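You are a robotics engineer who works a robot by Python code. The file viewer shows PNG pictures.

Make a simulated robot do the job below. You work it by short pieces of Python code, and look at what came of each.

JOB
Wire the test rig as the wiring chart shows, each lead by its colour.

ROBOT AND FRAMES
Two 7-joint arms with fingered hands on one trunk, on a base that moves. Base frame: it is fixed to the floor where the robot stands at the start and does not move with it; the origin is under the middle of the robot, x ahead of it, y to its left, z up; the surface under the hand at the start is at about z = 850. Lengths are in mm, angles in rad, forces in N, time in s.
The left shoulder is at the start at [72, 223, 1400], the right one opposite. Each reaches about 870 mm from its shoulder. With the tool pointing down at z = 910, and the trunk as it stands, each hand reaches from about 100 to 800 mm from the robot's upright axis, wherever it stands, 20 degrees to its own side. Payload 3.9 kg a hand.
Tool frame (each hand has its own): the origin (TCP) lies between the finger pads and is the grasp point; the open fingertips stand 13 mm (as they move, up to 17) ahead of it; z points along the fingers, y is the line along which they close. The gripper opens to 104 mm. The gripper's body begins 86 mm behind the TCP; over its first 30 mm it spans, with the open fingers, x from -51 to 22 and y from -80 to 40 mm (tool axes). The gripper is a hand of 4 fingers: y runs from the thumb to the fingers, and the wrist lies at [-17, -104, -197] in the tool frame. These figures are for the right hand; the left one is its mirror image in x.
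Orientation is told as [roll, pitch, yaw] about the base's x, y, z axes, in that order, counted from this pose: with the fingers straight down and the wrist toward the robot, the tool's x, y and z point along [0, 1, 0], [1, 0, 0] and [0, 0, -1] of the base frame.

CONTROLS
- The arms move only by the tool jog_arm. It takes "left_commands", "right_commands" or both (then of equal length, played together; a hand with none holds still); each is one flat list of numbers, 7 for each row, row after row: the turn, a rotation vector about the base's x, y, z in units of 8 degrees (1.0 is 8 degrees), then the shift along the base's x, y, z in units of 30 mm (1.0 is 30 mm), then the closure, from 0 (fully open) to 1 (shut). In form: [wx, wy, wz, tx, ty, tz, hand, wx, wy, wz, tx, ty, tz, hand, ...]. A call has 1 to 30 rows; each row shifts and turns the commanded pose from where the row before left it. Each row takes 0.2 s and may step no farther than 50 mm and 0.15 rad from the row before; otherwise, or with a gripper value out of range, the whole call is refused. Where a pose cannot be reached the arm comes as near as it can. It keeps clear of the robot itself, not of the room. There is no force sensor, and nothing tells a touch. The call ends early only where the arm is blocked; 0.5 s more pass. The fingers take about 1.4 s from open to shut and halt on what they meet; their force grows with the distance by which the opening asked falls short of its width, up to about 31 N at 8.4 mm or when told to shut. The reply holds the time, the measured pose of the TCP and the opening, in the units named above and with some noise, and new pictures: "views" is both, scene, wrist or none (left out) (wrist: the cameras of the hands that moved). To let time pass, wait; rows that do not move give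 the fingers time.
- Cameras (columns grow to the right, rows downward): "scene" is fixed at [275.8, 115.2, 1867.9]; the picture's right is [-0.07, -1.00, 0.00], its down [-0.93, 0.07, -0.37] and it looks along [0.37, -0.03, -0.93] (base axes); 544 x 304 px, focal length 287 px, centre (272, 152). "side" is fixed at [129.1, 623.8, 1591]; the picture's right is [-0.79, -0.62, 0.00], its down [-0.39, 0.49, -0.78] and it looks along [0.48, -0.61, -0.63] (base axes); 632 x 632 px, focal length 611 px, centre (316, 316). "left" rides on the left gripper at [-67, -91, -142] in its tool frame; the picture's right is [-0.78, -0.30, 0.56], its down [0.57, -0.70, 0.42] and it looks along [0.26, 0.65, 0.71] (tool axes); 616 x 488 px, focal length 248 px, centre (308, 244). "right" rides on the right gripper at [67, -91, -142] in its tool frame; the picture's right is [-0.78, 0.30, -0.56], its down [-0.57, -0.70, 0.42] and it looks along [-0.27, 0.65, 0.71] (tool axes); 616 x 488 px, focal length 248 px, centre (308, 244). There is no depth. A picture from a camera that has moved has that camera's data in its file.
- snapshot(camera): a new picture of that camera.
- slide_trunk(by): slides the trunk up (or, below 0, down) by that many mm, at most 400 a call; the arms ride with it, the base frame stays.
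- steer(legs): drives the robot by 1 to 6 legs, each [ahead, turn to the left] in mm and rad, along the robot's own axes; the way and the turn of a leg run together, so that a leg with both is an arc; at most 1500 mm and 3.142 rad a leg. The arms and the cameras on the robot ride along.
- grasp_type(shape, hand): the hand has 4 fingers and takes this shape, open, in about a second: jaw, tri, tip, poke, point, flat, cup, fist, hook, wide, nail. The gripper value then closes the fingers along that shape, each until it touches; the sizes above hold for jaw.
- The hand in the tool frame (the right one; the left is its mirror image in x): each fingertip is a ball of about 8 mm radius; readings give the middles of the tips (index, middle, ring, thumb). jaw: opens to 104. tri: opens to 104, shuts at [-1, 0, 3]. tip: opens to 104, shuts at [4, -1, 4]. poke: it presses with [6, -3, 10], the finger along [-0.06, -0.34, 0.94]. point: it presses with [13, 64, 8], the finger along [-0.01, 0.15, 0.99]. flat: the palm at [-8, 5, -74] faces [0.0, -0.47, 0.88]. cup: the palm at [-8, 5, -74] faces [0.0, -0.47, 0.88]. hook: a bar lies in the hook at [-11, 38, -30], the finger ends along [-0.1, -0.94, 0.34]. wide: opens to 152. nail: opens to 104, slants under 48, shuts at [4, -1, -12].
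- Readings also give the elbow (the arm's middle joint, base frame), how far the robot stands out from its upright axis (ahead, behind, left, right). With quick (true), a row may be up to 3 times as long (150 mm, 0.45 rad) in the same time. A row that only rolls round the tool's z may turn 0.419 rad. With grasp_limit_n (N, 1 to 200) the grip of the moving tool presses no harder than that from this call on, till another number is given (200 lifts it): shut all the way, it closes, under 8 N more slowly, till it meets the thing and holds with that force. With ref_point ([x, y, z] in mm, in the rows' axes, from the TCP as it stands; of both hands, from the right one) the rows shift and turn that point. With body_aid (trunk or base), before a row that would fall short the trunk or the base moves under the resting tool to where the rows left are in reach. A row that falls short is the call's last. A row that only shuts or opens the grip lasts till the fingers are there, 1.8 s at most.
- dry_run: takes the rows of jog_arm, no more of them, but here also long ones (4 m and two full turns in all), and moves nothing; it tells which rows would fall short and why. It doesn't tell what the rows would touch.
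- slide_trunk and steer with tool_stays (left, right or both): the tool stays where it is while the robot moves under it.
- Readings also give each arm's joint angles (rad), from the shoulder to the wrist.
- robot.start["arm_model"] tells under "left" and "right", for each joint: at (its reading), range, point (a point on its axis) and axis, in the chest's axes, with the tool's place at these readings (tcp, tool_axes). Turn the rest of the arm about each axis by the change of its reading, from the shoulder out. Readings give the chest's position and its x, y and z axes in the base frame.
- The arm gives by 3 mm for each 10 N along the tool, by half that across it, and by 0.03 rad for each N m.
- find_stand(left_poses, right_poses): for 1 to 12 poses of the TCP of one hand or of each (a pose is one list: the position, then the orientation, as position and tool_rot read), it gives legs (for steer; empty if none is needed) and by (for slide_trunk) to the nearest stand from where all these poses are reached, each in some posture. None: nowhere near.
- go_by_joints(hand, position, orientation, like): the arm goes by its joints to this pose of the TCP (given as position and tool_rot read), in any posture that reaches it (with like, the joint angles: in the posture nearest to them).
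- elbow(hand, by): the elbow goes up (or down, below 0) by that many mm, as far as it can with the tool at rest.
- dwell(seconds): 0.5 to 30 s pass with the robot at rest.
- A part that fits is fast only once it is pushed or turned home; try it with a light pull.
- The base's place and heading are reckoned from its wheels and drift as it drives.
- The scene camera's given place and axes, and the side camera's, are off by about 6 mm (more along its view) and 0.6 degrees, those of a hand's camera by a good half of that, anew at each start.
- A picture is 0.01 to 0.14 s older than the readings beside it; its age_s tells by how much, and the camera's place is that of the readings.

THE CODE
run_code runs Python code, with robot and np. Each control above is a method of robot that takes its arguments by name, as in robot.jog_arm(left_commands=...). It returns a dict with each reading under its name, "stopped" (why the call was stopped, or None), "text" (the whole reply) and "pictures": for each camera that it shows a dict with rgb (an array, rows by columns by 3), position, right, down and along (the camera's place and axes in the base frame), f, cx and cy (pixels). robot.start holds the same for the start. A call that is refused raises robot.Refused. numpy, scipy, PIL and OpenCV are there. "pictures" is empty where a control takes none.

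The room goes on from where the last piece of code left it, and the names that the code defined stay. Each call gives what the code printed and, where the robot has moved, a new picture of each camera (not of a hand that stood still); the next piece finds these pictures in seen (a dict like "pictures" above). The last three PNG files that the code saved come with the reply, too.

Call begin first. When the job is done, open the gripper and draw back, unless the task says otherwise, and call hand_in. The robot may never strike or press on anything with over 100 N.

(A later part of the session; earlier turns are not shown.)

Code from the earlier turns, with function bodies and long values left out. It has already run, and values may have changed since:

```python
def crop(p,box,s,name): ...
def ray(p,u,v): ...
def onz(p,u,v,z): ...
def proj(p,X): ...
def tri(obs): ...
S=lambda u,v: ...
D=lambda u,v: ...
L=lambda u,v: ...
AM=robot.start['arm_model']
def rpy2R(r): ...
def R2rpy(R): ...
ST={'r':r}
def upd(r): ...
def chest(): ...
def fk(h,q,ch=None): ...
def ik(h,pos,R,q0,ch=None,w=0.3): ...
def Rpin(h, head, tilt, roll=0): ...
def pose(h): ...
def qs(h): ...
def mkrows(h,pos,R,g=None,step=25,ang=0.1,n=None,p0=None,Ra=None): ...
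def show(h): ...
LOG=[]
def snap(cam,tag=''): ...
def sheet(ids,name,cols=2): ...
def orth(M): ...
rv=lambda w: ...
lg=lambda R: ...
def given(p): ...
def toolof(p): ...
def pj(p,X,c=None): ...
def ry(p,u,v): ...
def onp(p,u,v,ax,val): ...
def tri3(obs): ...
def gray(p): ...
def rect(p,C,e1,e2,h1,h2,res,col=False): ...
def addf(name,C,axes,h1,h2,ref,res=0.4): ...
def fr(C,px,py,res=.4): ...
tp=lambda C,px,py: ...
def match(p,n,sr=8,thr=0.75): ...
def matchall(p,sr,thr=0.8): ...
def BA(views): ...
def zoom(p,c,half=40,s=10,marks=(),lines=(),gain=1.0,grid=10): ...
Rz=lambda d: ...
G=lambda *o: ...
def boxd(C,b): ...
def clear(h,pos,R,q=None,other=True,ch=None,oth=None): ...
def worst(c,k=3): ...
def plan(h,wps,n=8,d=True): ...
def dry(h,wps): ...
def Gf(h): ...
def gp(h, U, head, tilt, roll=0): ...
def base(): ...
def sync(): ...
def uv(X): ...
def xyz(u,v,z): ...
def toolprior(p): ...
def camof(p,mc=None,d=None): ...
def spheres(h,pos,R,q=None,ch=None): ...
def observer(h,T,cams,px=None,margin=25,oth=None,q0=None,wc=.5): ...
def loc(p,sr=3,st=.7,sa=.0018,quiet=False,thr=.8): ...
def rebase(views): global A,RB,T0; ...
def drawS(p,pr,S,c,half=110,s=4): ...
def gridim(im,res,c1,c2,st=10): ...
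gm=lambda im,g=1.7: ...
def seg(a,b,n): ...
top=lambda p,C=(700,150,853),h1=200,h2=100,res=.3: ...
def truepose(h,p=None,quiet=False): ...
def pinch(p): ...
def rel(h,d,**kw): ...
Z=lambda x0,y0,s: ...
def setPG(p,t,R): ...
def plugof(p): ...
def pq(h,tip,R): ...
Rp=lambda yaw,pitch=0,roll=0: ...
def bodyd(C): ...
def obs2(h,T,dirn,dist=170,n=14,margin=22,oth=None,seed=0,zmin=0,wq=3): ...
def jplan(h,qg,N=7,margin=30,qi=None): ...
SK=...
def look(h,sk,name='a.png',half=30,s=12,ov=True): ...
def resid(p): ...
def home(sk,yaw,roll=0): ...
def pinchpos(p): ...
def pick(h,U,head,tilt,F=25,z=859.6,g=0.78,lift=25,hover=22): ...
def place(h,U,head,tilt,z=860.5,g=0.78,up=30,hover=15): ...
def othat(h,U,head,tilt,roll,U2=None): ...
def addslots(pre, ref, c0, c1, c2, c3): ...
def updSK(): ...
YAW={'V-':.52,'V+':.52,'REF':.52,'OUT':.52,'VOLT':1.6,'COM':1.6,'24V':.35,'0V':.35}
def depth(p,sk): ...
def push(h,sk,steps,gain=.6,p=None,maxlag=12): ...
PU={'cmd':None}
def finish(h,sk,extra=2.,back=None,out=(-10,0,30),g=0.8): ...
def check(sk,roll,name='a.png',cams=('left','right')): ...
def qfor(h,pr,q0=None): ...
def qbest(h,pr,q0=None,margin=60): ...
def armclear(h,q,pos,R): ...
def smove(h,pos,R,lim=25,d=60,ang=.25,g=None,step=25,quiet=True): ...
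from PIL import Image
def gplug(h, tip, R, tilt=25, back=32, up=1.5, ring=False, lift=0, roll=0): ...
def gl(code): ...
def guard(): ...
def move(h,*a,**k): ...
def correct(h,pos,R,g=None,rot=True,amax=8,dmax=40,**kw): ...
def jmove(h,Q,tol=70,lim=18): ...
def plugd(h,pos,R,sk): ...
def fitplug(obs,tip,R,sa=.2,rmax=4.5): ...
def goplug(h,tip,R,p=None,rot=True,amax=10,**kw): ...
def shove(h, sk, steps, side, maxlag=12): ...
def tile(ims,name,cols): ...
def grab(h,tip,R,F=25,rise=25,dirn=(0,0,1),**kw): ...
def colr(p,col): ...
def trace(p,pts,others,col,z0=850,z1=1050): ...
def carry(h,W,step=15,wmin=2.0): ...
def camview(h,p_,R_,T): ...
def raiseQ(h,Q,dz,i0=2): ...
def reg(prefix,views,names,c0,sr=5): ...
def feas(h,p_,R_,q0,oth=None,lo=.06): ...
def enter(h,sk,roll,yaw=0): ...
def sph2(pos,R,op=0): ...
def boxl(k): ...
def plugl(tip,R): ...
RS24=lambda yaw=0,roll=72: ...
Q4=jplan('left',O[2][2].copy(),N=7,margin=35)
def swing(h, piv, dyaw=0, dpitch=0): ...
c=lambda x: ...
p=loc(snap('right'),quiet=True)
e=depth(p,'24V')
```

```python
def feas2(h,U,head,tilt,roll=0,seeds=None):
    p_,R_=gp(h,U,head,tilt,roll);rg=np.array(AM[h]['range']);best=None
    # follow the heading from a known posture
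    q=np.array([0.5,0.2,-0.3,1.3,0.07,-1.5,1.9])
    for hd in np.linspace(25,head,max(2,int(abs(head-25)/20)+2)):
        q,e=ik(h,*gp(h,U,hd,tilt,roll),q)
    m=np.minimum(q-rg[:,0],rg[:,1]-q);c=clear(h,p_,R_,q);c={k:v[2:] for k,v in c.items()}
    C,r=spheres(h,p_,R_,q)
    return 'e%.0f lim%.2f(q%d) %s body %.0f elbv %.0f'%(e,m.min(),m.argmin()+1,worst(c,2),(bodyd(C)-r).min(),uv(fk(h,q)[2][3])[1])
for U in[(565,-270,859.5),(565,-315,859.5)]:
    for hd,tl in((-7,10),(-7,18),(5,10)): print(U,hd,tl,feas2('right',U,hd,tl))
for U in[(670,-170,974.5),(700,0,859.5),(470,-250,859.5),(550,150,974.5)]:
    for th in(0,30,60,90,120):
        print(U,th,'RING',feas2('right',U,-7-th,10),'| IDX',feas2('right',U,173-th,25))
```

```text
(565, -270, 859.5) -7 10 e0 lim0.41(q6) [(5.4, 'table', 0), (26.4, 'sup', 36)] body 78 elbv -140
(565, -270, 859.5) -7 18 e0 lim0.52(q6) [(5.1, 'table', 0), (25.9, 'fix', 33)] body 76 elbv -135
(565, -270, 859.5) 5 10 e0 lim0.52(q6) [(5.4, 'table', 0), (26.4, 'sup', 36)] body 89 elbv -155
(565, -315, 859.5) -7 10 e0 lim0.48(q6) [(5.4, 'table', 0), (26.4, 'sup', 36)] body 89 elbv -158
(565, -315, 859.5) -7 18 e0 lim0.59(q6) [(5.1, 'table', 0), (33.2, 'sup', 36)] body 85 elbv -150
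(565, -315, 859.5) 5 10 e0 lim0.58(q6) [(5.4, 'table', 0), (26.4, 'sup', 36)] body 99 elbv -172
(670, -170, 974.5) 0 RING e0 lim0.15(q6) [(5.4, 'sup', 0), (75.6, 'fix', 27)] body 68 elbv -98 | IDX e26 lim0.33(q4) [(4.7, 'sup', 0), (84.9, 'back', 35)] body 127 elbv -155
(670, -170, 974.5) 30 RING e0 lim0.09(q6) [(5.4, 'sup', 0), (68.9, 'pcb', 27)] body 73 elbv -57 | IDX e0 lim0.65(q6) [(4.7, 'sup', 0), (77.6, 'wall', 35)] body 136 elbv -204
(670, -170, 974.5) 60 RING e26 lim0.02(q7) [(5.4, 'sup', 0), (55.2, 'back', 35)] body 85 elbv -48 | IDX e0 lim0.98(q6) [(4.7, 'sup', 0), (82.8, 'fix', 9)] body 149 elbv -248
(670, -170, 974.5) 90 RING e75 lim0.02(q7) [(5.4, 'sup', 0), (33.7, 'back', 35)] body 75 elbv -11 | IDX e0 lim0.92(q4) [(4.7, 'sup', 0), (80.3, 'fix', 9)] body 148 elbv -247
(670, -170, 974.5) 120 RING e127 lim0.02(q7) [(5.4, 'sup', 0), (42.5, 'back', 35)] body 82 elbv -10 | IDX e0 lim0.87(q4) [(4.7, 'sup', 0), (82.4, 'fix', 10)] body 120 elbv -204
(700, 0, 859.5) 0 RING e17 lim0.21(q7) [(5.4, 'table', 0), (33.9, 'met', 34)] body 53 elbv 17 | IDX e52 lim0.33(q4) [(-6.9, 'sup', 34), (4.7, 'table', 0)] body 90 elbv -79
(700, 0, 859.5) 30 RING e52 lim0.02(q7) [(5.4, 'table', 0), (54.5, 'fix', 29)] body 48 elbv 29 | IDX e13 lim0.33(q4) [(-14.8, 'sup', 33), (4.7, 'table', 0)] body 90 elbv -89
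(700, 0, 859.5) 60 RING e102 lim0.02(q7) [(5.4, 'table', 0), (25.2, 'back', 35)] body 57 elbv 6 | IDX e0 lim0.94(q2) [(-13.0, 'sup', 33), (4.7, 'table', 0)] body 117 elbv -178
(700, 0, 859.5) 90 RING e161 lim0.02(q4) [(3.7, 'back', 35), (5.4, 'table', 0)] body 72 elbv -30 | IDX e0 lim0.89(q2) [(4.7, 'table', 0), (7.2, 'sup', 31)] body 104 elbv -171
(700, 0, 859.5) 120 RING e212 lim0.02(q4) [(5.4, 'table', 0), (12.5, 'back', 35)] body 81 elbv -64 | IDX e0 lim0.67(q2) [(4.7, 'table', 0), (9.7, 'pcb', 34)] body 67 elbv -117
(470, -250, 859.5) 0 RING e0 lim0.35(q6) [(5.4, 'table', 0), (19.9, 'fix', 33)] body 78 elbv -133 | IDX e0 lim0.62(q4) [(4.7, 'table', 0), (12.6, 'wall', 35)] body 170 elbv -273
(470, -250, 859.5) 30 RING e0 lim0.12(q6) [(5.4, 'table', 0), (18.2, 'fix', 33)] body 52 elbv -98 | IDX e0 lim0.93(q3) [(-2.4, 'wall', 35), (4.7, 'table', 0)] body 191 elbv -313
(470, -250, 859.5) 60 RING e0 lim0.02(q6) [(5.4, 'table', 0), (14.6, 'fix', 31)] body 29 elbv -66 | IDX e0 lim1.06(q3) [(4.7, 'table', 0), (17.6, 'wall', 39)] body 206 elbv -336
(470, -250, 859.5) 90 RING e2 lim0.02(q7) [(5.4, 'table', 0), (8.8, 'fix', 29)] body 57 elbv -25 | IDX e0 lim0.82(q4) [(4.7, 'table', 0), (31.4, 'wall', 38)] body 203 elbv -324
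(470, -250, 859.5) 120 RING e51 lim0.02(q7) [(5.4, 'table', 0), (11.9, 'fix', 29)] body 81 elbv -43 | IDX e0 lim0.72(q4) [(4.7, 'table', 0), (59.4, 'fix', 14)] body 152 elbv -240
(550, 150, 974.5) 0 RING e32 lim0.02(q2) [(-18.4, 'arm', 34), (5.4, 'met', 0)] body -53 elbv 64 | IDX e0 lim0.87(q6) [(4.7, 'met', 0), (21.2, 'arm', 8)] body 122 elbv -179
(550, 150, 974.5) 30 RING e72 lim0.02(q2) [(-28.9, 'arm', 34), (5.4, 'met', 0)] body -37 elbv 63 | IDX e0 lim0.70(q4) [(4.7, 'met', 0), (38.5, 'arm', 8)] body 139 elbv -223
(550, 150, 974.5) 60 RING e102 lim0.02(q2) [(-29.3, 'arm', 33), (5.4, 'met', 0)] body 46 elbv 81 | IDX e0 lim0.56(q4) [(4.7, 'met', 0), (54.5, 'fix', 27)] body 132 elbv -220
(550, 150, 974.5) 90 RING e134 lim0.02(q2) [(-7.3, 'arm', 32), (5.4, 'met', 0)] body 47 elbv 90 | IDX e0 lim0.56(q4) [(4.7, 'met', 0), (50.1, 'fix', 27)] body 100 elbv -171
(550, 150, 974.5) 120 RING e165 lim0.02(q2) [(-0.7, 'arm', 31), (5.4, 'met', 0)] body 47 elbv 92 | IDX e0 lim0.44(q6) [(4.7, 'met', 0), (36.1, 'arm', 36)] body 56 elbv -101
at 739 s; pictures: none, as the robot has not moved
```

```python
for U in[(650,-140,974.5),(650,-170,974.5),(650,-200,974.5)]:
    for th in(20,30,40):
        print(U,th,'RING',feas2('right',U,-7-th,22),'| IDX',feas2('right',U,173-th,25))
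print(feas2('right',(565,-270,859.5),-7,22))
W=[gp('right',(575,-215,990),-5,24,50),gp('right',(565,-250,990),-7,22,15),gp('right',(560,-265,910),-7,22,0)]
plan('right',W)
```

```text
(650, -140, 974.5) 20 RING e0 lim0.10(q6) [(4.9, 'sup', 0), (39.2, 'pcb', 27)] body 35 elbv -50 | IDX e0 lim0.59(q6) [(4.7, 'sup', 0), (73.6, 'fix', 9)] body 136 elbv -206
(650, -140, 974.5) 30 RING e0 lim0.07(q6) [(4.9, 'sup', 0), (40.7, 'pcb', 27)] body 34 elbv -32 | IDX e0 lim0.71(q6) [(4.7, 'sup', 0), (71.2, 'fix', 9)] body 142 elbv -226
(650, -140, 974.5) 40 RING e0 lim0.08(q6) [(4.9, 'sup', 0), (43.4, 'pcb', 27)] body 38 elbv -13 | IDX e0 lim0.81(q6) [(4.7, 'sup', 0), (69.1, 'fix', 9)] body 145 elbv -238
(650, -170, 974.5) 20 RING e0 lim0.12(q6) [(4.9, 'sup', 0), (47.2, 'pcb', 27)] body 44 elbv -67 | IDX e0 lim0.56(q6) [(4.7, 'sup', 0), (75.6, 'fix', 9)] body 137 elbv -203
(650, -170, 974.5) 30 RING e0 lim0.08(q6) [(4.9, 'sup', 0), (44.3, 'pcb', 27)] body 45 elbv -53 | IDX e0 lim0.66(q6) [(4.7, 'sup', 0), (72.9, 'fix', 9)] body 142 elbv -225
(650, -170, 974.5) 40 RING e0 lim0.09(q6) [(4.9, 'sup', 0), (44.4, 'pcb', 27)] body 45 elbv -32 | IDX e0 lim0.77(q6) [(4.7, 'sup', 0), (70.5, 'fix', 9)] body 146 elbv -239
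(650, -200, 974.5) 20 RING e0 lim0.15(q6) [(4.9, 'sup', 0), (57.5, 'fix', 27)] body 52 elbv -82 | IDX e1 lim0.33(q4) [(4.7, 'sup', 0), (48.6, 'wall', 35)] body 135 elbv -181
(650, -200, 974.5) 30 RING e0 lim0.10(q6) [(4.9, 'sup', 0), (56.1, 'fix', 27)] body 53 elbv -69 | IDX e0 lim0.62(q6) [(4.7, 'sup', 0), (47.6, 'wall', 35)] body 143 elbv -222
(650, -200, 974.5) 40 RING e0 lim0.11(q6) [(4.9, 'sup', 0), (56.7, 'fix', 27)] body 53 elbv -48 | IDX e0 lim0.73(q6) [(4.7, 'sup', 0), (50.7, 'wall', 35)] body 148 elbv -240
e0 lim0.58(q6) [(4.9, 'table', 0), (22.7, 'fix', 33)] body 73 elbv -129
right q [0.12, 0.41, 0.12, 1.77, 0.63, -1.74, 2.13] e 0.0 elb [ 169.1 -179.9 1114.5] min clear [(21.3, 'sup', 1), (31.6, 'fix', 0), (45.4, 'wall', 37)]
right q [0.12, 0.54, -0.22, 1.82, 0.14, -1.78, 2.3] e 0.0 elb [ 166.4 -203.4 1126.5] min clear [(35.5, 'sup', 0), (66.9, 'fix', 0), (83.0, 'pcb', 1)]
right q [0.12, 0.54, -0.44, 1.57, -0.11, -1.62, 2.46] e 0.0 elb [ 165.8 -197.  1122.6] min clear [(41.0, 'sup', 1), (52.0, 'table', 0), (53.2, 'fix', 16)]
every row is in reach
at 739 s; pictures: scene, side
```

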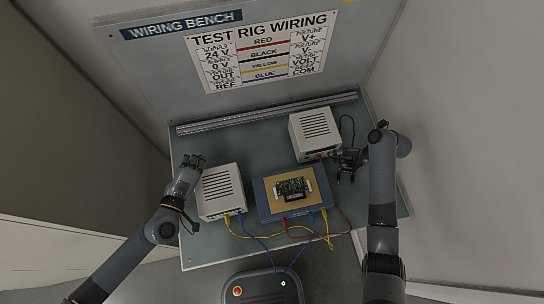

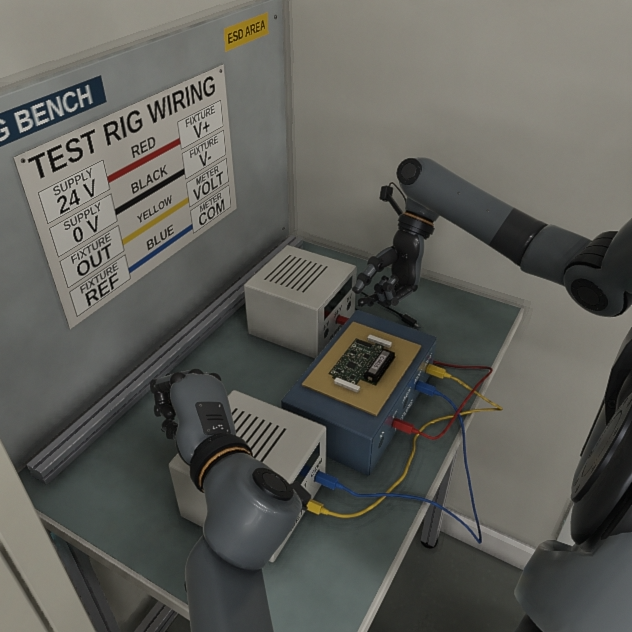

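```python
for w_ in W[:2]: smove('right',*w_)
smove('right',*gp('right',(535,-255,905),-7,22,0),g=0.78);show('right')
p=loc(snap('right'))
Image.fromarray(gm(top(p,(560,-290,862),60,60,.15),1.4)).save('/tmp/a.png')
```

```text
right uvz [ 531.9 -251.6  904.8] err [ 1.5  2.8 -1.9] rot err [0.2 0.5 0.2] w 21.4 elb [ 147.9 -199.  1121.5] q [0.056, 0.541, -0.456, 1.642, -0.126, -1.637, 2.475] stop None
loc 432 right 1 med 0.01 max 0.01 [ 0.2 -0.1  0.1] [ 0.   0.  -0.1]
at 747 s; pictures: scene, right, side, a.png
```

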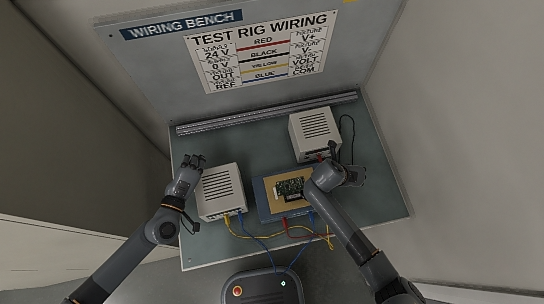

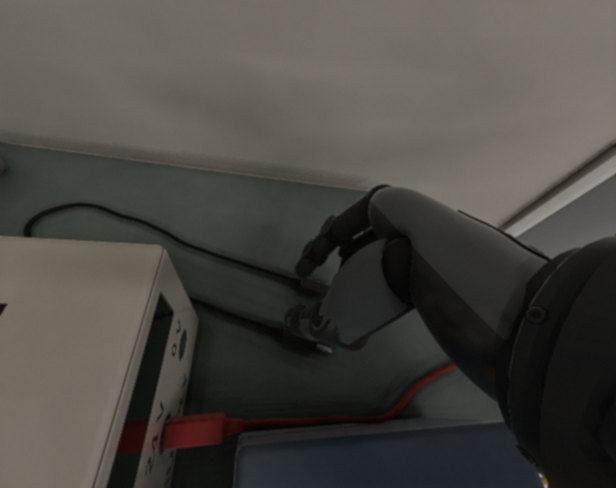

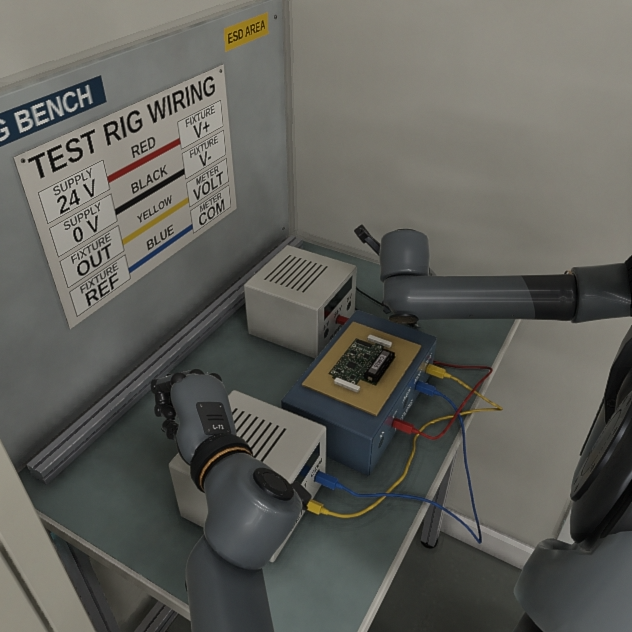

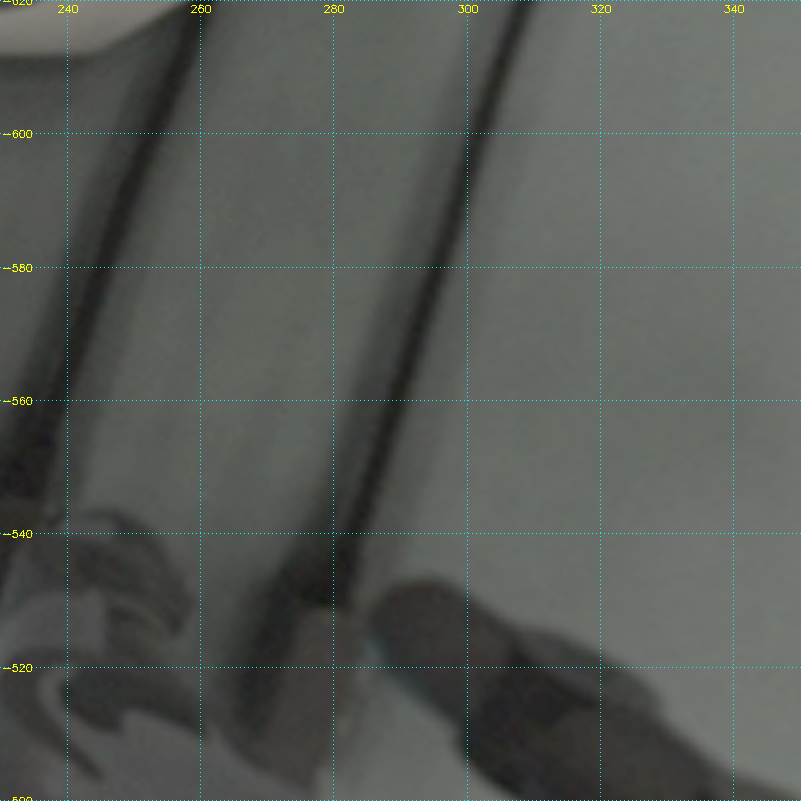

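```python
tile([gm(top(LOG[i],(530,-255,862),50,50,.2),1.5) for i in (431,373,432)],'/tmp/a.png',3)
for U,hd in(((530,-230,859.5),-22),((515,-275,859.5),-20)):
    for tl in(5,12,22): print(U,hd,tl,feas2('right',U,hd,tl))
    for tl in(10,25): print(U,hd+180,tl,feas2('right',U,hd+180,tl))
```

```text
(530, -230, 859.5) -22 5 e0 lim0.17(q6) [(5.5, 'table', 0), (15.4, 'fix', 32)] body 60 elbv -113
(530, -230, 859.5) -22 12 e0 lim0.25(q6) [(5.3, 'table', 0), (9.6, 'fix', 32)] body 57 elbv -107
(530, -230, 859.5) -22 22 e0 lim0.39(q6) [(-0.6, 'fix', 32), (0.5, 'pcb', 33)] body 46 elbv -89
(530, -230, 859.5) 158 10 e0 lim0.98(q5) [(5.4, 'table', 0), (11.0, 'sup', 29)] body 179 elbv -295
(530, -230, 859.5) 158 25 e0 lim0.71(q6) [(-5.1, 'sup', 29), (4.7, 'table', 0)] body 154 elbv -250
(515, -275, 859.5) -20 5 e0 lim0.22(q6) [(5.5, 'table', 0), (21.0, 'sup', 36)] body 74 elbv -134
(515, -275, 859.5) -20 12 e0 lim0.31(q6) [(5.3, 'table', 0), (30.4, 'fix', 33)] body 69 elbv -125
(515, -275, 859.5) -20 22 e0 lim0.45(q6) [(4.9, 'table', 0), (19.8, 'fix', 33)] body 60 elbv -109
(515, -275, 859.5) 160 10 e0 lim0.46(q3) [(-6.3, 'wall', 35), (5.4, 'table', 0)] body 182 elbv -295
(515, -275, 859.5) 160 25 e0 lim0.44(q4) [(-23.3, 'wall', 35), (4.7, 'table', 0)] body 146 elbv -231
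at 747 s; pictures: a.png
```

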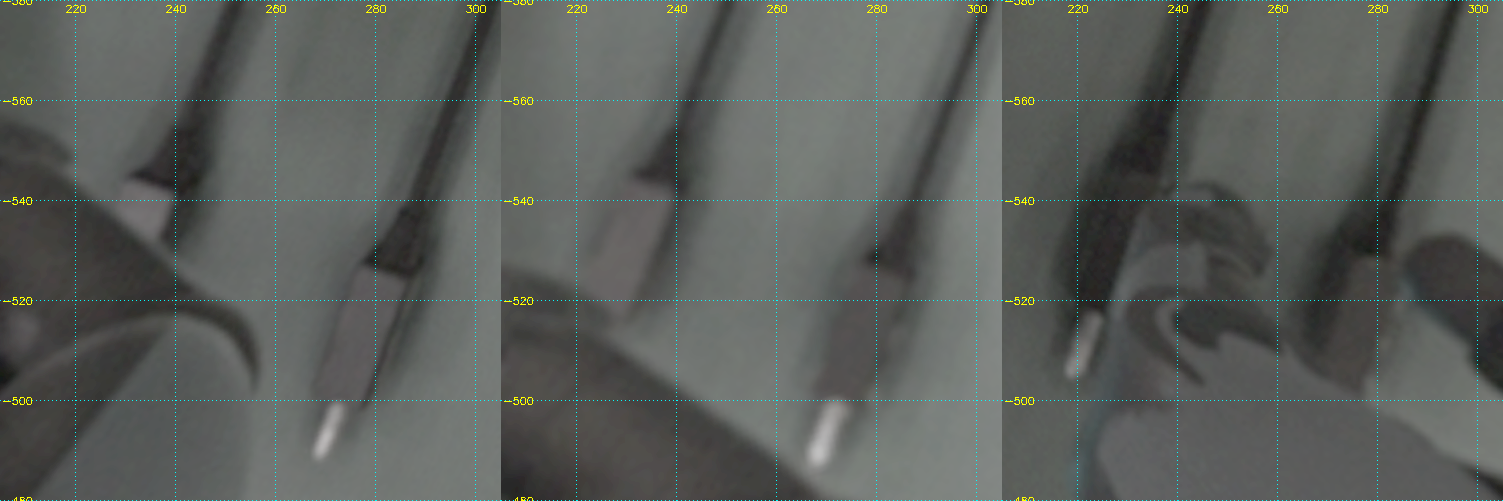

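```python
tB1=np.array([502.2,-219.5,856.]);RB1=Rp(160,0,0)
def scan(h,pos,Rt,q0,sk=None):
    q,e=ik(h,pos,Rt,np.array(q0));rg=np.array(AM[h]['range']);m=np.minimum(q-rg[:,0],rg[:,1]-q);c=clear(h,pos,Rt,q);c['table']=c['table'][2:]
    C,r=spheres(h,pos,Rt,q)
    return q,'e%.0f lim%.2f(q%d) %s body %.0f'%(e,m.min(),m.argmin()+1,worst(c,3),(bodyd(C)-r).min())
q=qs('right')
for hd in np.linspace(-7,153,10): q,e=ik('right',*gp('right',(530,-230,900),hd,12),q)
qpk=q.copy();print(qpk.round(2).tolist())
for tl in(8,12,15,18):
    print('pick',tl,scan('right',*gplug('right',tB1,RB1,tilt=tl,up=3),qpk)[1])
qv=ik('right',*LOG[341]['tcp'],np.array([-0.2,0.6,-0.9,1.9,-0.2,-1.7,2.5]))[0];print(qv.round(2).tolist())
for tl in(8,12,15,18,25):
  for ro in(0,8):
    pos,Rt=gplug('right',SK['V-']+[14,0,0],Rp(YAW['V-'],0,ro),tilt=tl,up=4)
    print('V-',tl,ro,scan('right',pos,Rt,qv)[1],plugd('right',pos,Rt,'V+'))
```

```text
[0.43, 1.18, -0.8, 1.4, 1.96, -0.88, -0.96]
pick 8 e0 lim0.94(q5) [(4.9, 'table', 0), (11.9, 'sup', 31), (23.1, 'fix', 6)] body 186
pick 12 e0 lim0.91(q5) [(4.8, 'table', 0), (7.2, 'sup', 31), (24.1, 'fix', 6)] body 181
pick 15 e0 lim0.90(q5) [(3.9, 'sup', 31), (4.7, 'table', 0), (24.9, 'fix', 6)] body 178
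pick 18 e0 lim0.89(q5) [(0.8, 'sup', 31), (4.6, 'table', 0), (25.6, 'fix', 6)] body 174
[-0.3, 0.38, -0.76, 2.13, -0.14, -1.73, 2.74]
V- 8 0 e0 lim0.02(q6) [(1.7, 'fix', 15), (24.3, 'pcb', 0), (41.8, 'table', 0)] body -22 (7.3, 3)
V- 8 8 e0 lim0.02(q6) [(2.6, 'fix', 15), (22.1, 'pcb', 17), (39.0, 'table', 0)] body -7 (4.2, 3)
V- 12 0 e0 lim0.02(q6) [(4.5, 'fix', 15), (24.3, 'pcb', 0), (41.7, 'table', 0)] body -7 (7.3, 3)
V- 12 8 e0 lim0.02(q6) [(4.9, 'fix', 14), (24.3, 'pcb', 0), (38.9, 'table', 0)] body 10 (4.1, 3)
V- 15 0 e0 lim0.02(q6) [(6.6, 'fix', 15), (24.3, 'pcb', 0), (41.6, 'table', 0)] body -2 (7.2, 3)
V- 15 8 e0 lim0.02(q6) [(6.6, 'fix', 14), (24.3, 'pcb', 0), (38.7, 'table', 0)] body 19 (4.1, 3)
V- 18 0 e0 lim0.02(q6) [(7.6, 'fix', 12), (24.3, 'pcb', 0), (41.5, 'table', 0)] body 2 (7.1, 3)
V- 18 8 e0 lim0.02(q6) [(7.6, 'fix', 12), (24.3, 'pcb', 0), (38.6, 'table', 0)] body 32 (4.1, 3)
V- 25 0 e0 lim0.02(q6) [(8.7, 'fix', 1), (24.3, 'pcb', 0), (41.2, 'table', 0)] body 22 (6.9, 3)
V- 25 8 e0 lim0.07(q6) [(8.7, 'fix', 1), (24.3, 'pcb', 0), (38.3, 'table', 0)] body 41 (4.1, 3)
at 747 s; pictures: none, as the robot has not moved
```

```python
hdB=160-187
W=[gp('right',(530,-226,900),hdB,8,0)];plan('right',W+[gp('right',(532,-230.4,859.5),hdB,8,0)],d=False)
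smove('right',*W[0],step=12);show('right')
p=loc(snap('right'));print(p['obs'].keys(),pinchpos(p))
im=zoom(p,(250,330),130,4,gain=1.8,grid=20,lines=boxl('sup')+boxl('fix')+plugl(tB1,RB1),marks=[SK['0V'],SK['24V']])
Image.fromarray(im).save('/tmp/a.png')
```

```text
right q [0.28, 0.34, -0.37, 1.37, -0.05, -1.99, 2.56] e 0.0 elb [ 217.7 -146.1 1114.7] min clear [(18.6, 'fix', 16), (42.0, 'table', 0), (43.7, 'pcb', 35)]
right q [0.3, 0.32, -0.4, 1.23, -0.03, -1.87, 2.59] e 0.0 elb [ 223.7 -140.7 1115.2] min clear [(1.5, 'table', 0), (12.6, 'fix', 34), (15.5, 'pcb', 35)]
right uvz [ 528.9 -222.7  901.9] err [ 2.5  1.5 -1. ] rot err [0.2 0.2 0.3] w 21.4 elb [ 220.3 -147.4 1118.5] q [0.288, 0.358, -0.396, 1.374, -0.009, -1.986, 2.571] stop None
no features 433
dict_keys([]) [ 532.6 -225.6  898.8]
at 749 s; pictures: scene, right, side, a.png
```

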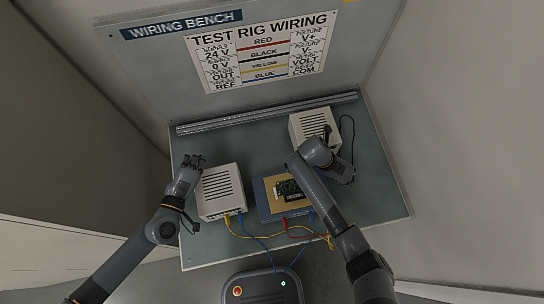

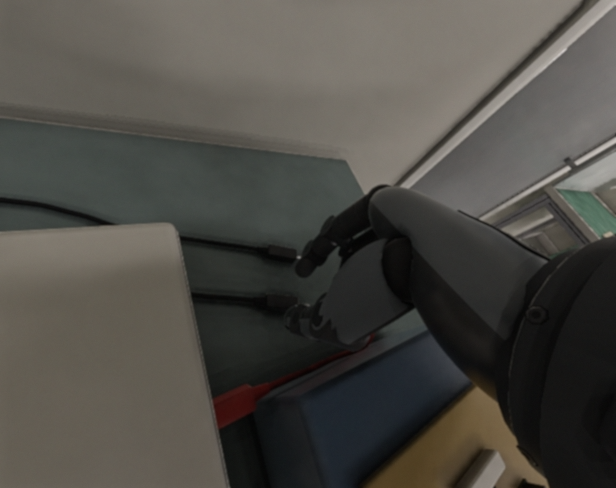

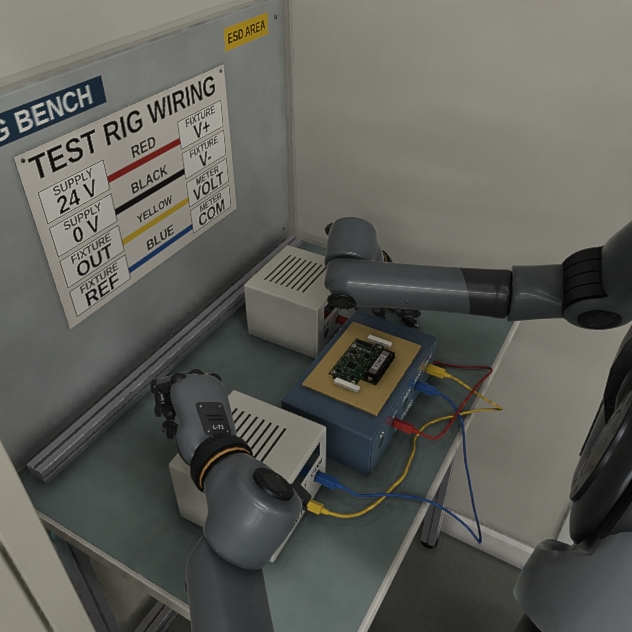

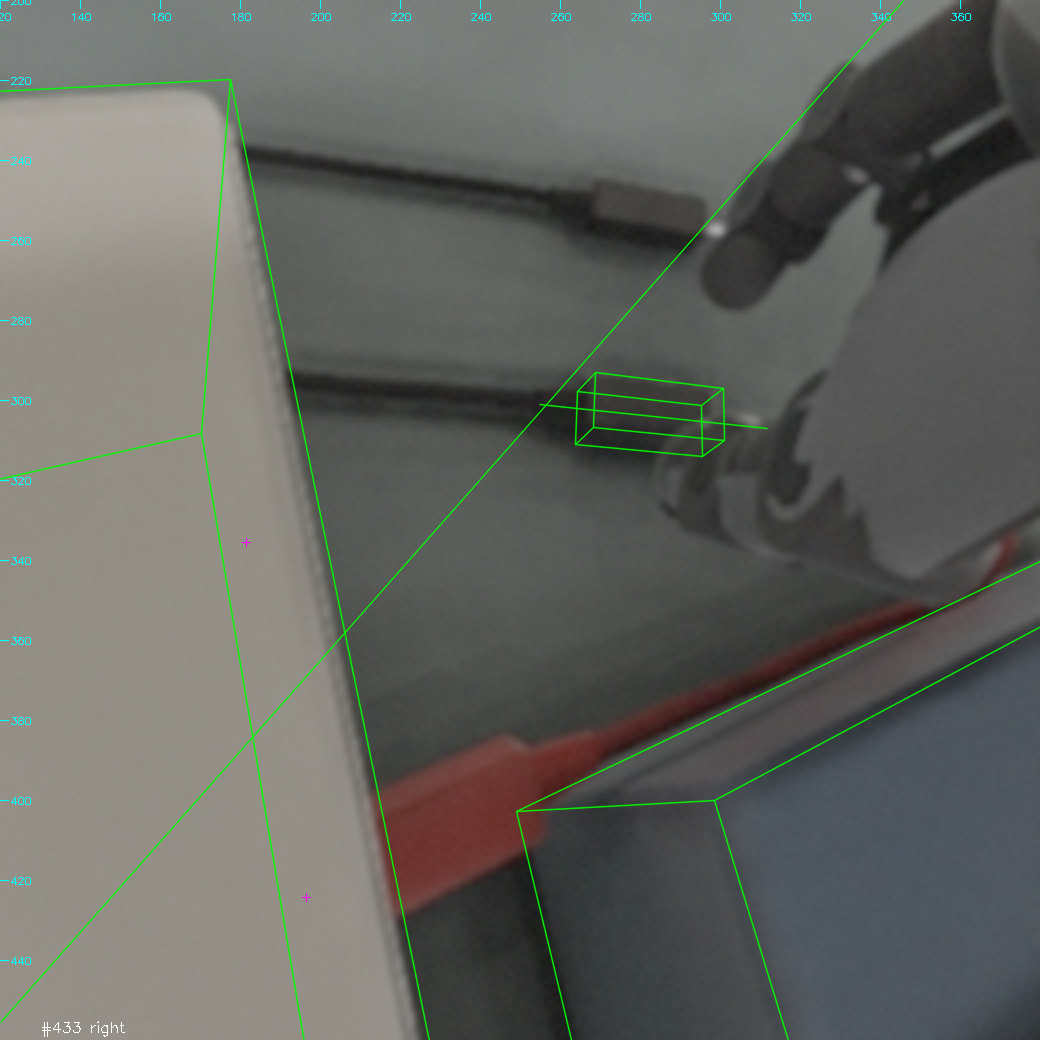

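```python
pos,Rt=gp('right',(531.3,-230.1,859.5),hdB,8);print(worst(clear('right',pos,Rt,ik('right',pos,Rt,qs('right'))[0]),5))
correct('right',*gp('right',(531.3,-230.1,878),hdB,8),step=8)
p=loc(snap('right'));print(pinchpos(p),uv(pose('right')[0]))
tile([zoom(p,pj(p,tB1+RB1@[-28,0,0]),40,9,gain=2.2,grid=5),zoom(p,pj(p,tB1+RB1@[-28,0,0]),40,9,gain=2.2,grid=5,lines=plugl(tB1,RB1))],'/tmp/a.png',2)
```

```text
[(1.5, 'table', 0), (12.4, 'fix', 34), (15.2, 'pcb', 35), (24.2, 'sup', 38), (171.7, 'wall', 6)]
no features 434
correct [ -1.3  -4.4 -20.8] [-0.2 -0.2 -0.3]
no features 435
[ 529.8 -230.4  878.4] [ 526.1 -228.3  880.8]
at 750 s; pictures: scene, right, side, a.png
```

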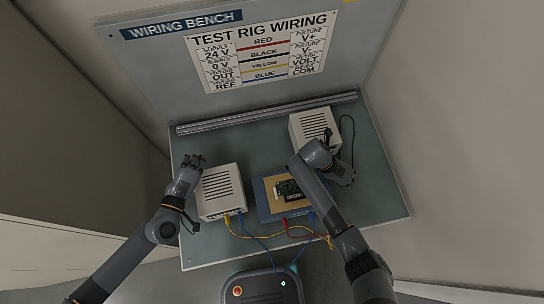

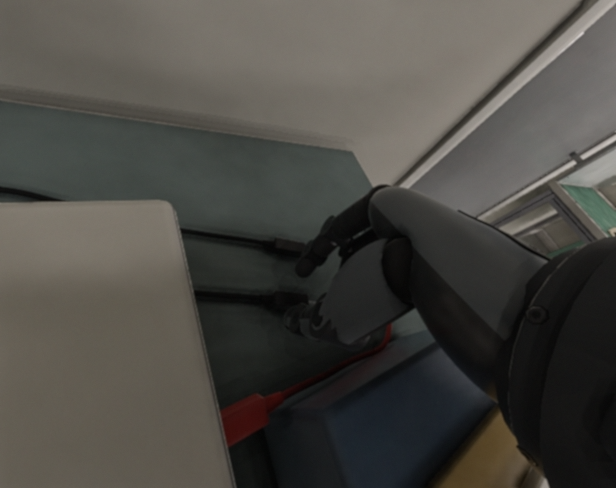

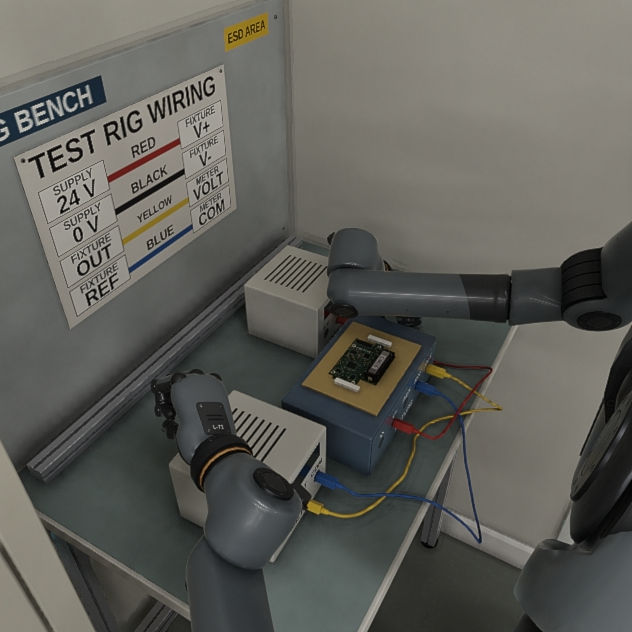

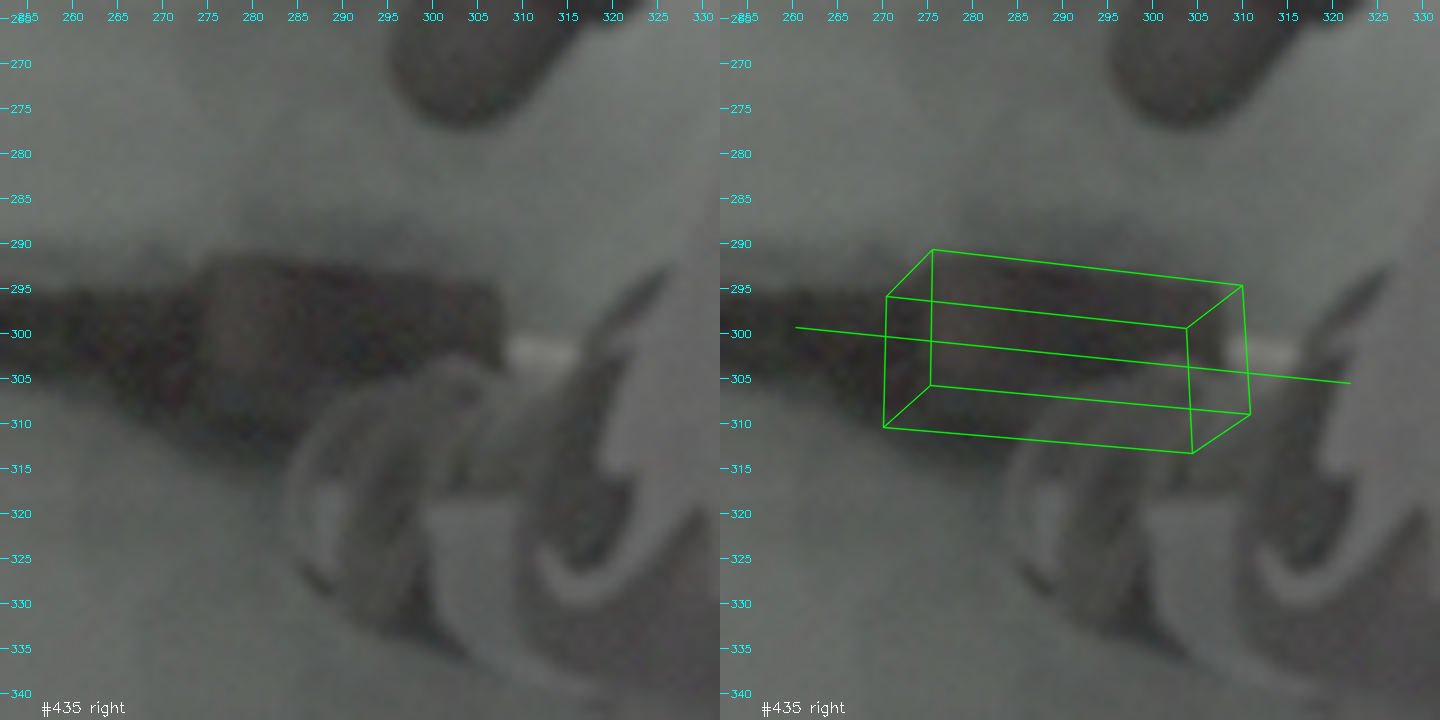

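```python
p0,p1=pick('right',(531.3,-230.6),hdB+1,8,z=859.0,hover=18)
tile([zoom(x,pj(x,pinchpos(x)),45,7,gain=2.2) for x in (p0,p1)],'/tmp/a.png',2)
```

```text
no features 436
correct [-1.7  0.5  0.7] [-0.1 -0.2 -0.3]
no features 437
hover err [-0.9  0.6 -0.4]
no features 438
low err [-0.5  0.4  2.3]
no features 439
at [ 531.5 -229.7  860.6]
widths 7.2 4.5
no features 440
lifted [ 531.  -230.4  883.8] 3.5 [[8.0, 8.3, 4.3], [-11.1, -3.3, -56.8], [-30.2, -4.8, -63.9], [-3.7, -9.5, 1.8]]
at 757 s; pictures: scene, right, side, a.png
```

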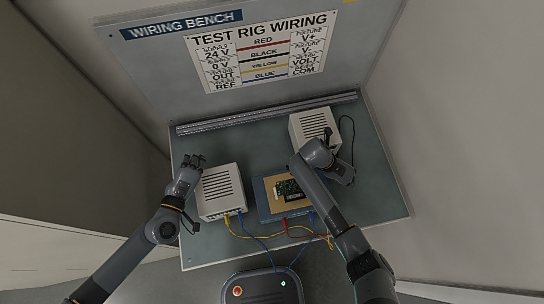

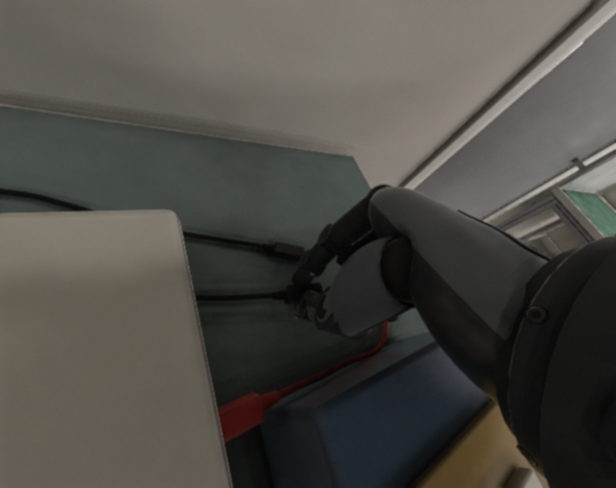

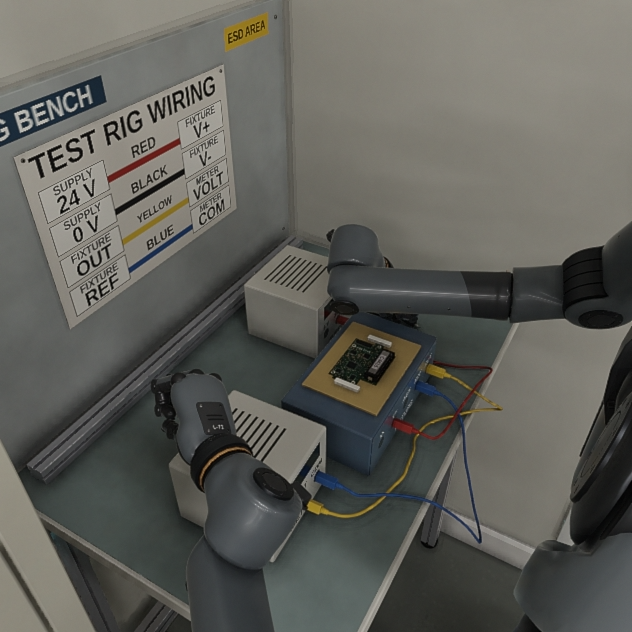

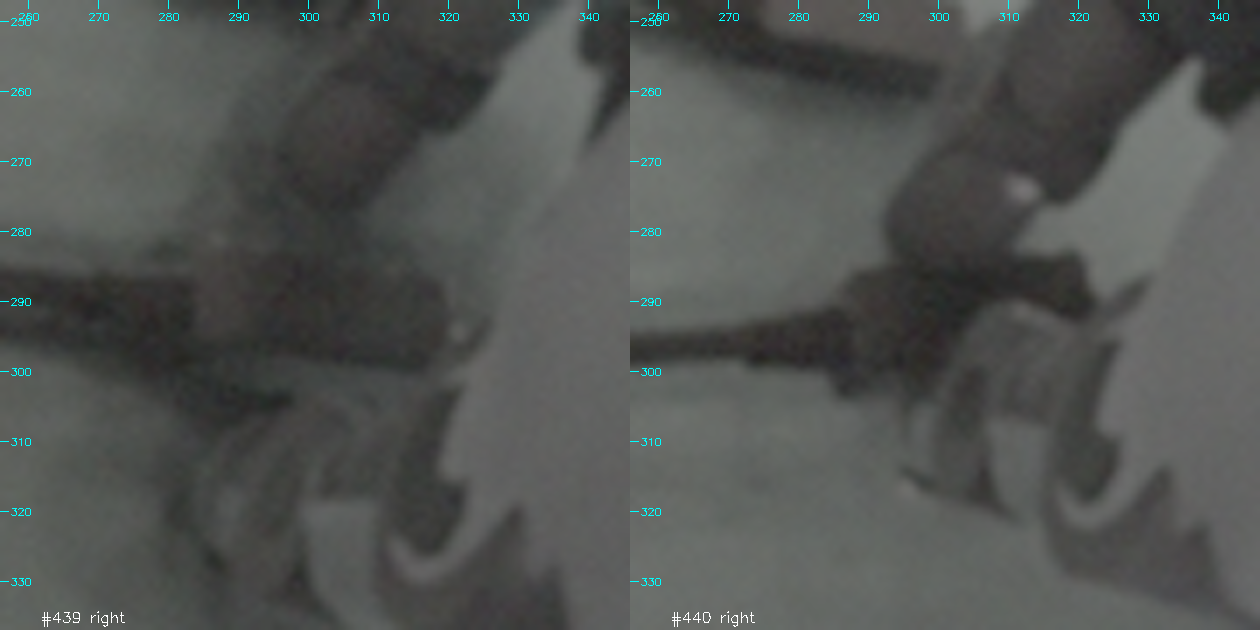

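```python
W=[gp('right',(531,-238,930),-26,8),gp('right',(560,-240,1005),-22,10),gp('right',(650,-195,1003),-24,8),gp('right',(650,-195,975),-24,8)]
plan('right',W)
```

```text
right q [0.26, 0.16, -0.12, 1.4, -0.37, -1.99, 2.3] e 0.0 elb [ 218.7 -102.7 1102.2] min clear [(21.1, 'fix', 16), (33.2, 'table', 1), (39.0, 'pcb', 35)]
right q [0.38, 0.0, 0.08, 1.45, -0.67, -1.99, 2.02] e 0.0 elb [ 251.   -62.7 1112.1] min clear [(43.3, 'fix', 12), (51.2, 'sup', 1), (72.4, 'pcb', 16)]
right q [0.73, -0.0, 0.1, 0.94, -0.59, -1.95, 2.23] e 0.0 elb [ 336.   -48.8 1173.3] min clear [(30.0, 'sup', 0), (75.6, 'fix', 1), (90.8, 'pcb', 1)]
right q [0.73, -0.01, 0.1, 0.86, -0.57, -1.88, 2.27] e 0.0 elb [ 335.   -48.6 1172.3] min clear [(2.0, 'sup', 0), (71.7, 'fix', 29), (77.3, 'pcb', 28)]
every row is in reach
at 757 s; pictures: scene, side
```

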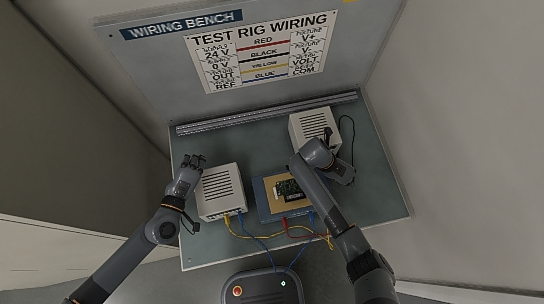

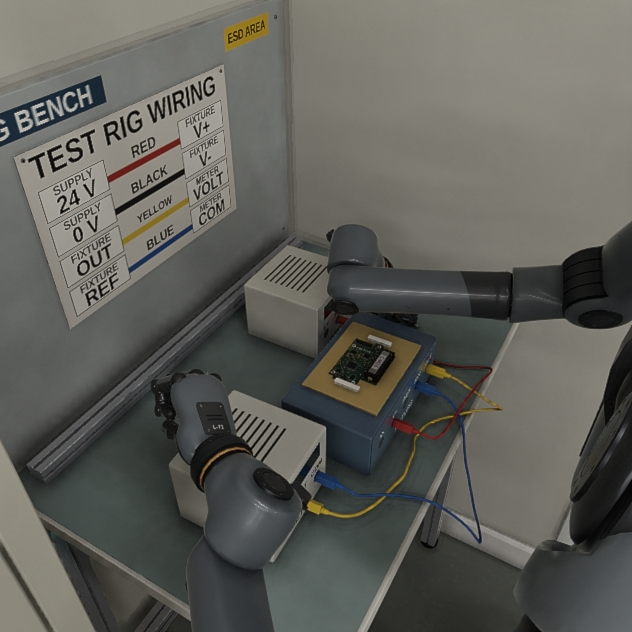

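```python
W=[gp('right',(531,-238,930),-22,10,4),gp('right',(555,-240,1003),-18,12,10),gp('right',(645,-190,1003),-28,10,6),gp('right',(645,-185,990),-35,8,0)]
plan('right',W+[gp('right',(645,-185,975),-35,8,0)],d=False);dry('right',W+[gp('right',(645,-185,975),-35,8,0)])
carry('right',W[:3])
p=loc(snap('right'));print(pinchpos(p))
Image.fromarray(zoom(p,(295,290),50,8,gain=1.8,grid=10)).save('/tmp/a.png')
```

```text
right q [0.21, 0.43, -0.35, 1.57, 0.01, -1.98, 2.48] e 0.0 elb [ 197.8 -172.1 1116.2] min clear [(21.3, 'fix', 16), (33.1, 'table', 0), (39.8, 'pcb', 35)]
right q [0.29, 0.09, 0.05, 1.62, -0.41, -1.99, 2.01] e 0.0 elb [ 227.   -89.3 1103.4] min clear [(44.3, 'fix', 12), (55.9, 'sup', 1), (75.0, 'pcb', 15)]
right q [0.68, 0.01, 0.09, 1.06, -0.47, -1.98, 2.29] e 0.0 elb [ 325.1  -54.9 1162.6] min clear [(28.2, 'sup', 0), (74.2, 'fix', 1), (87.4, 'pcb', 1)]
right q [0.8, -0.01, 0.13, 0.8, -0.51, -1.99, 2.45] e 0.0 elb [ 350.2  -45.5 1188.9] min clear [(17.0, 'sup', 0), (75.7, 'pcb', 29), (78.7, 'fix', 0)]
right q [0.8, -0.01, 0.13, 0.75, -0.5, -1.95, 2.47] e 0.0 elb [ 350.6  -45.5 1189.4] min clear [(2.0, 'sup', 0), (64.1, 'pcb', 29), (68.1, 'fix', 29)]
every row is in reach
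w 3.5 index [8.0, 8.3, 4.3] thumb [-0.8, -11.1, 2.4]
w 3.5 index [8.0, 8.3, 4.3] thumb [-0.8, -11.1, 2.4]
w 3.5 index [8.0, 8.3, 4.3] thumb [2.7, -12.5, 3.8]
right uvz [ 642.7 -187.  1003.7] err [ 1.5  1.1 -2. ] rot err [ 0.1 -0.1  0.5] w 3.5 elb [ 322.6  -69.4 1163.3] q [0.663, 0.068, -0.012, 1.075, -0.358, -1.995, 2.339] stop None
loc 441 right 15 med 0.18 max 0.69 [0.1 0.4 0.3] [1.3 1.  1.4]
[ 646.1 -188.5 1001.7]
at 763 s; pictures: scene, right, side, a.png
```

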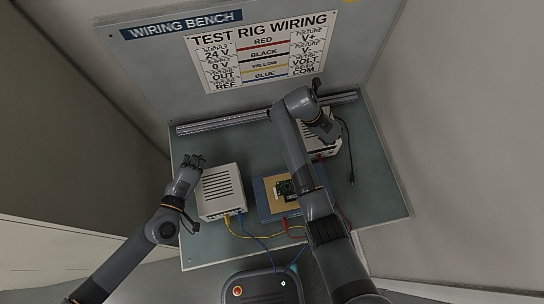

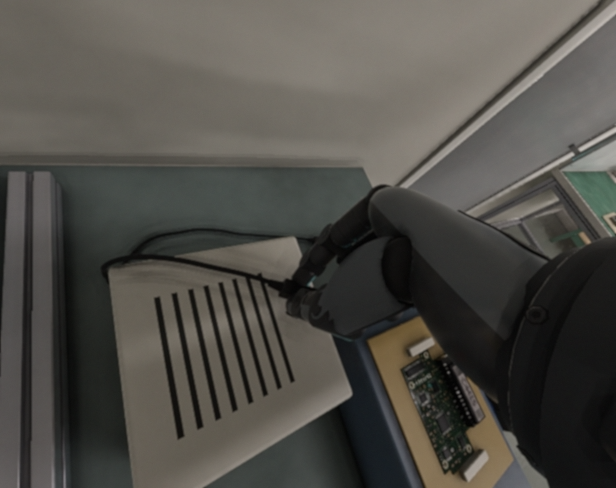

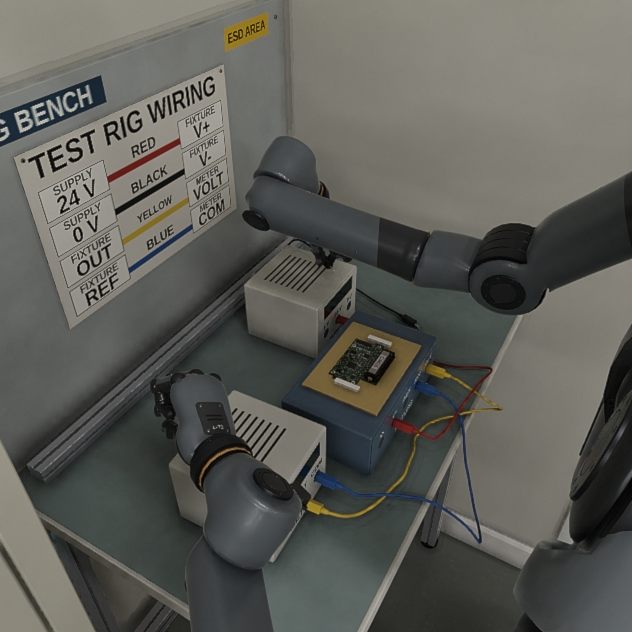

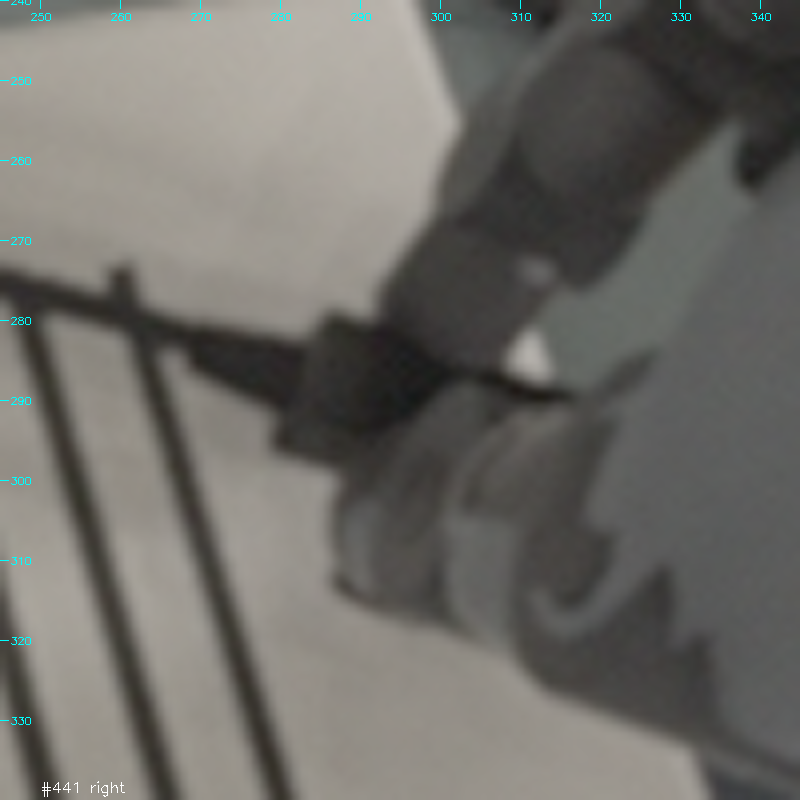

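```python
p=place('right',(645,-182),-28,8,z=975.5,up=22)
print(pinchpos(p))
Image.fromarray(top(p,(655,-185,977),60,60,.15)).save('/tmp/a.png')
```

```text
loc 442 right 14 med 0.29 max 0.86 [0.1 0.1 0.2] [1.2 1.8 0.2]
loc 443 right 14 med 0.20 max 0.85 [-0.2 -0.8 -0.8] [0.1 0.6 0.2]
down at [ 646.6 -181.7  974.8]
loc 444 right 17 med 0.15 max 1.90 [-0.2  0.8  0.7] [1.2 1.5 0.4]
[ 647.2 -182.6  996.9]
at 770 s; pictures: scene, right, side, a.png
```

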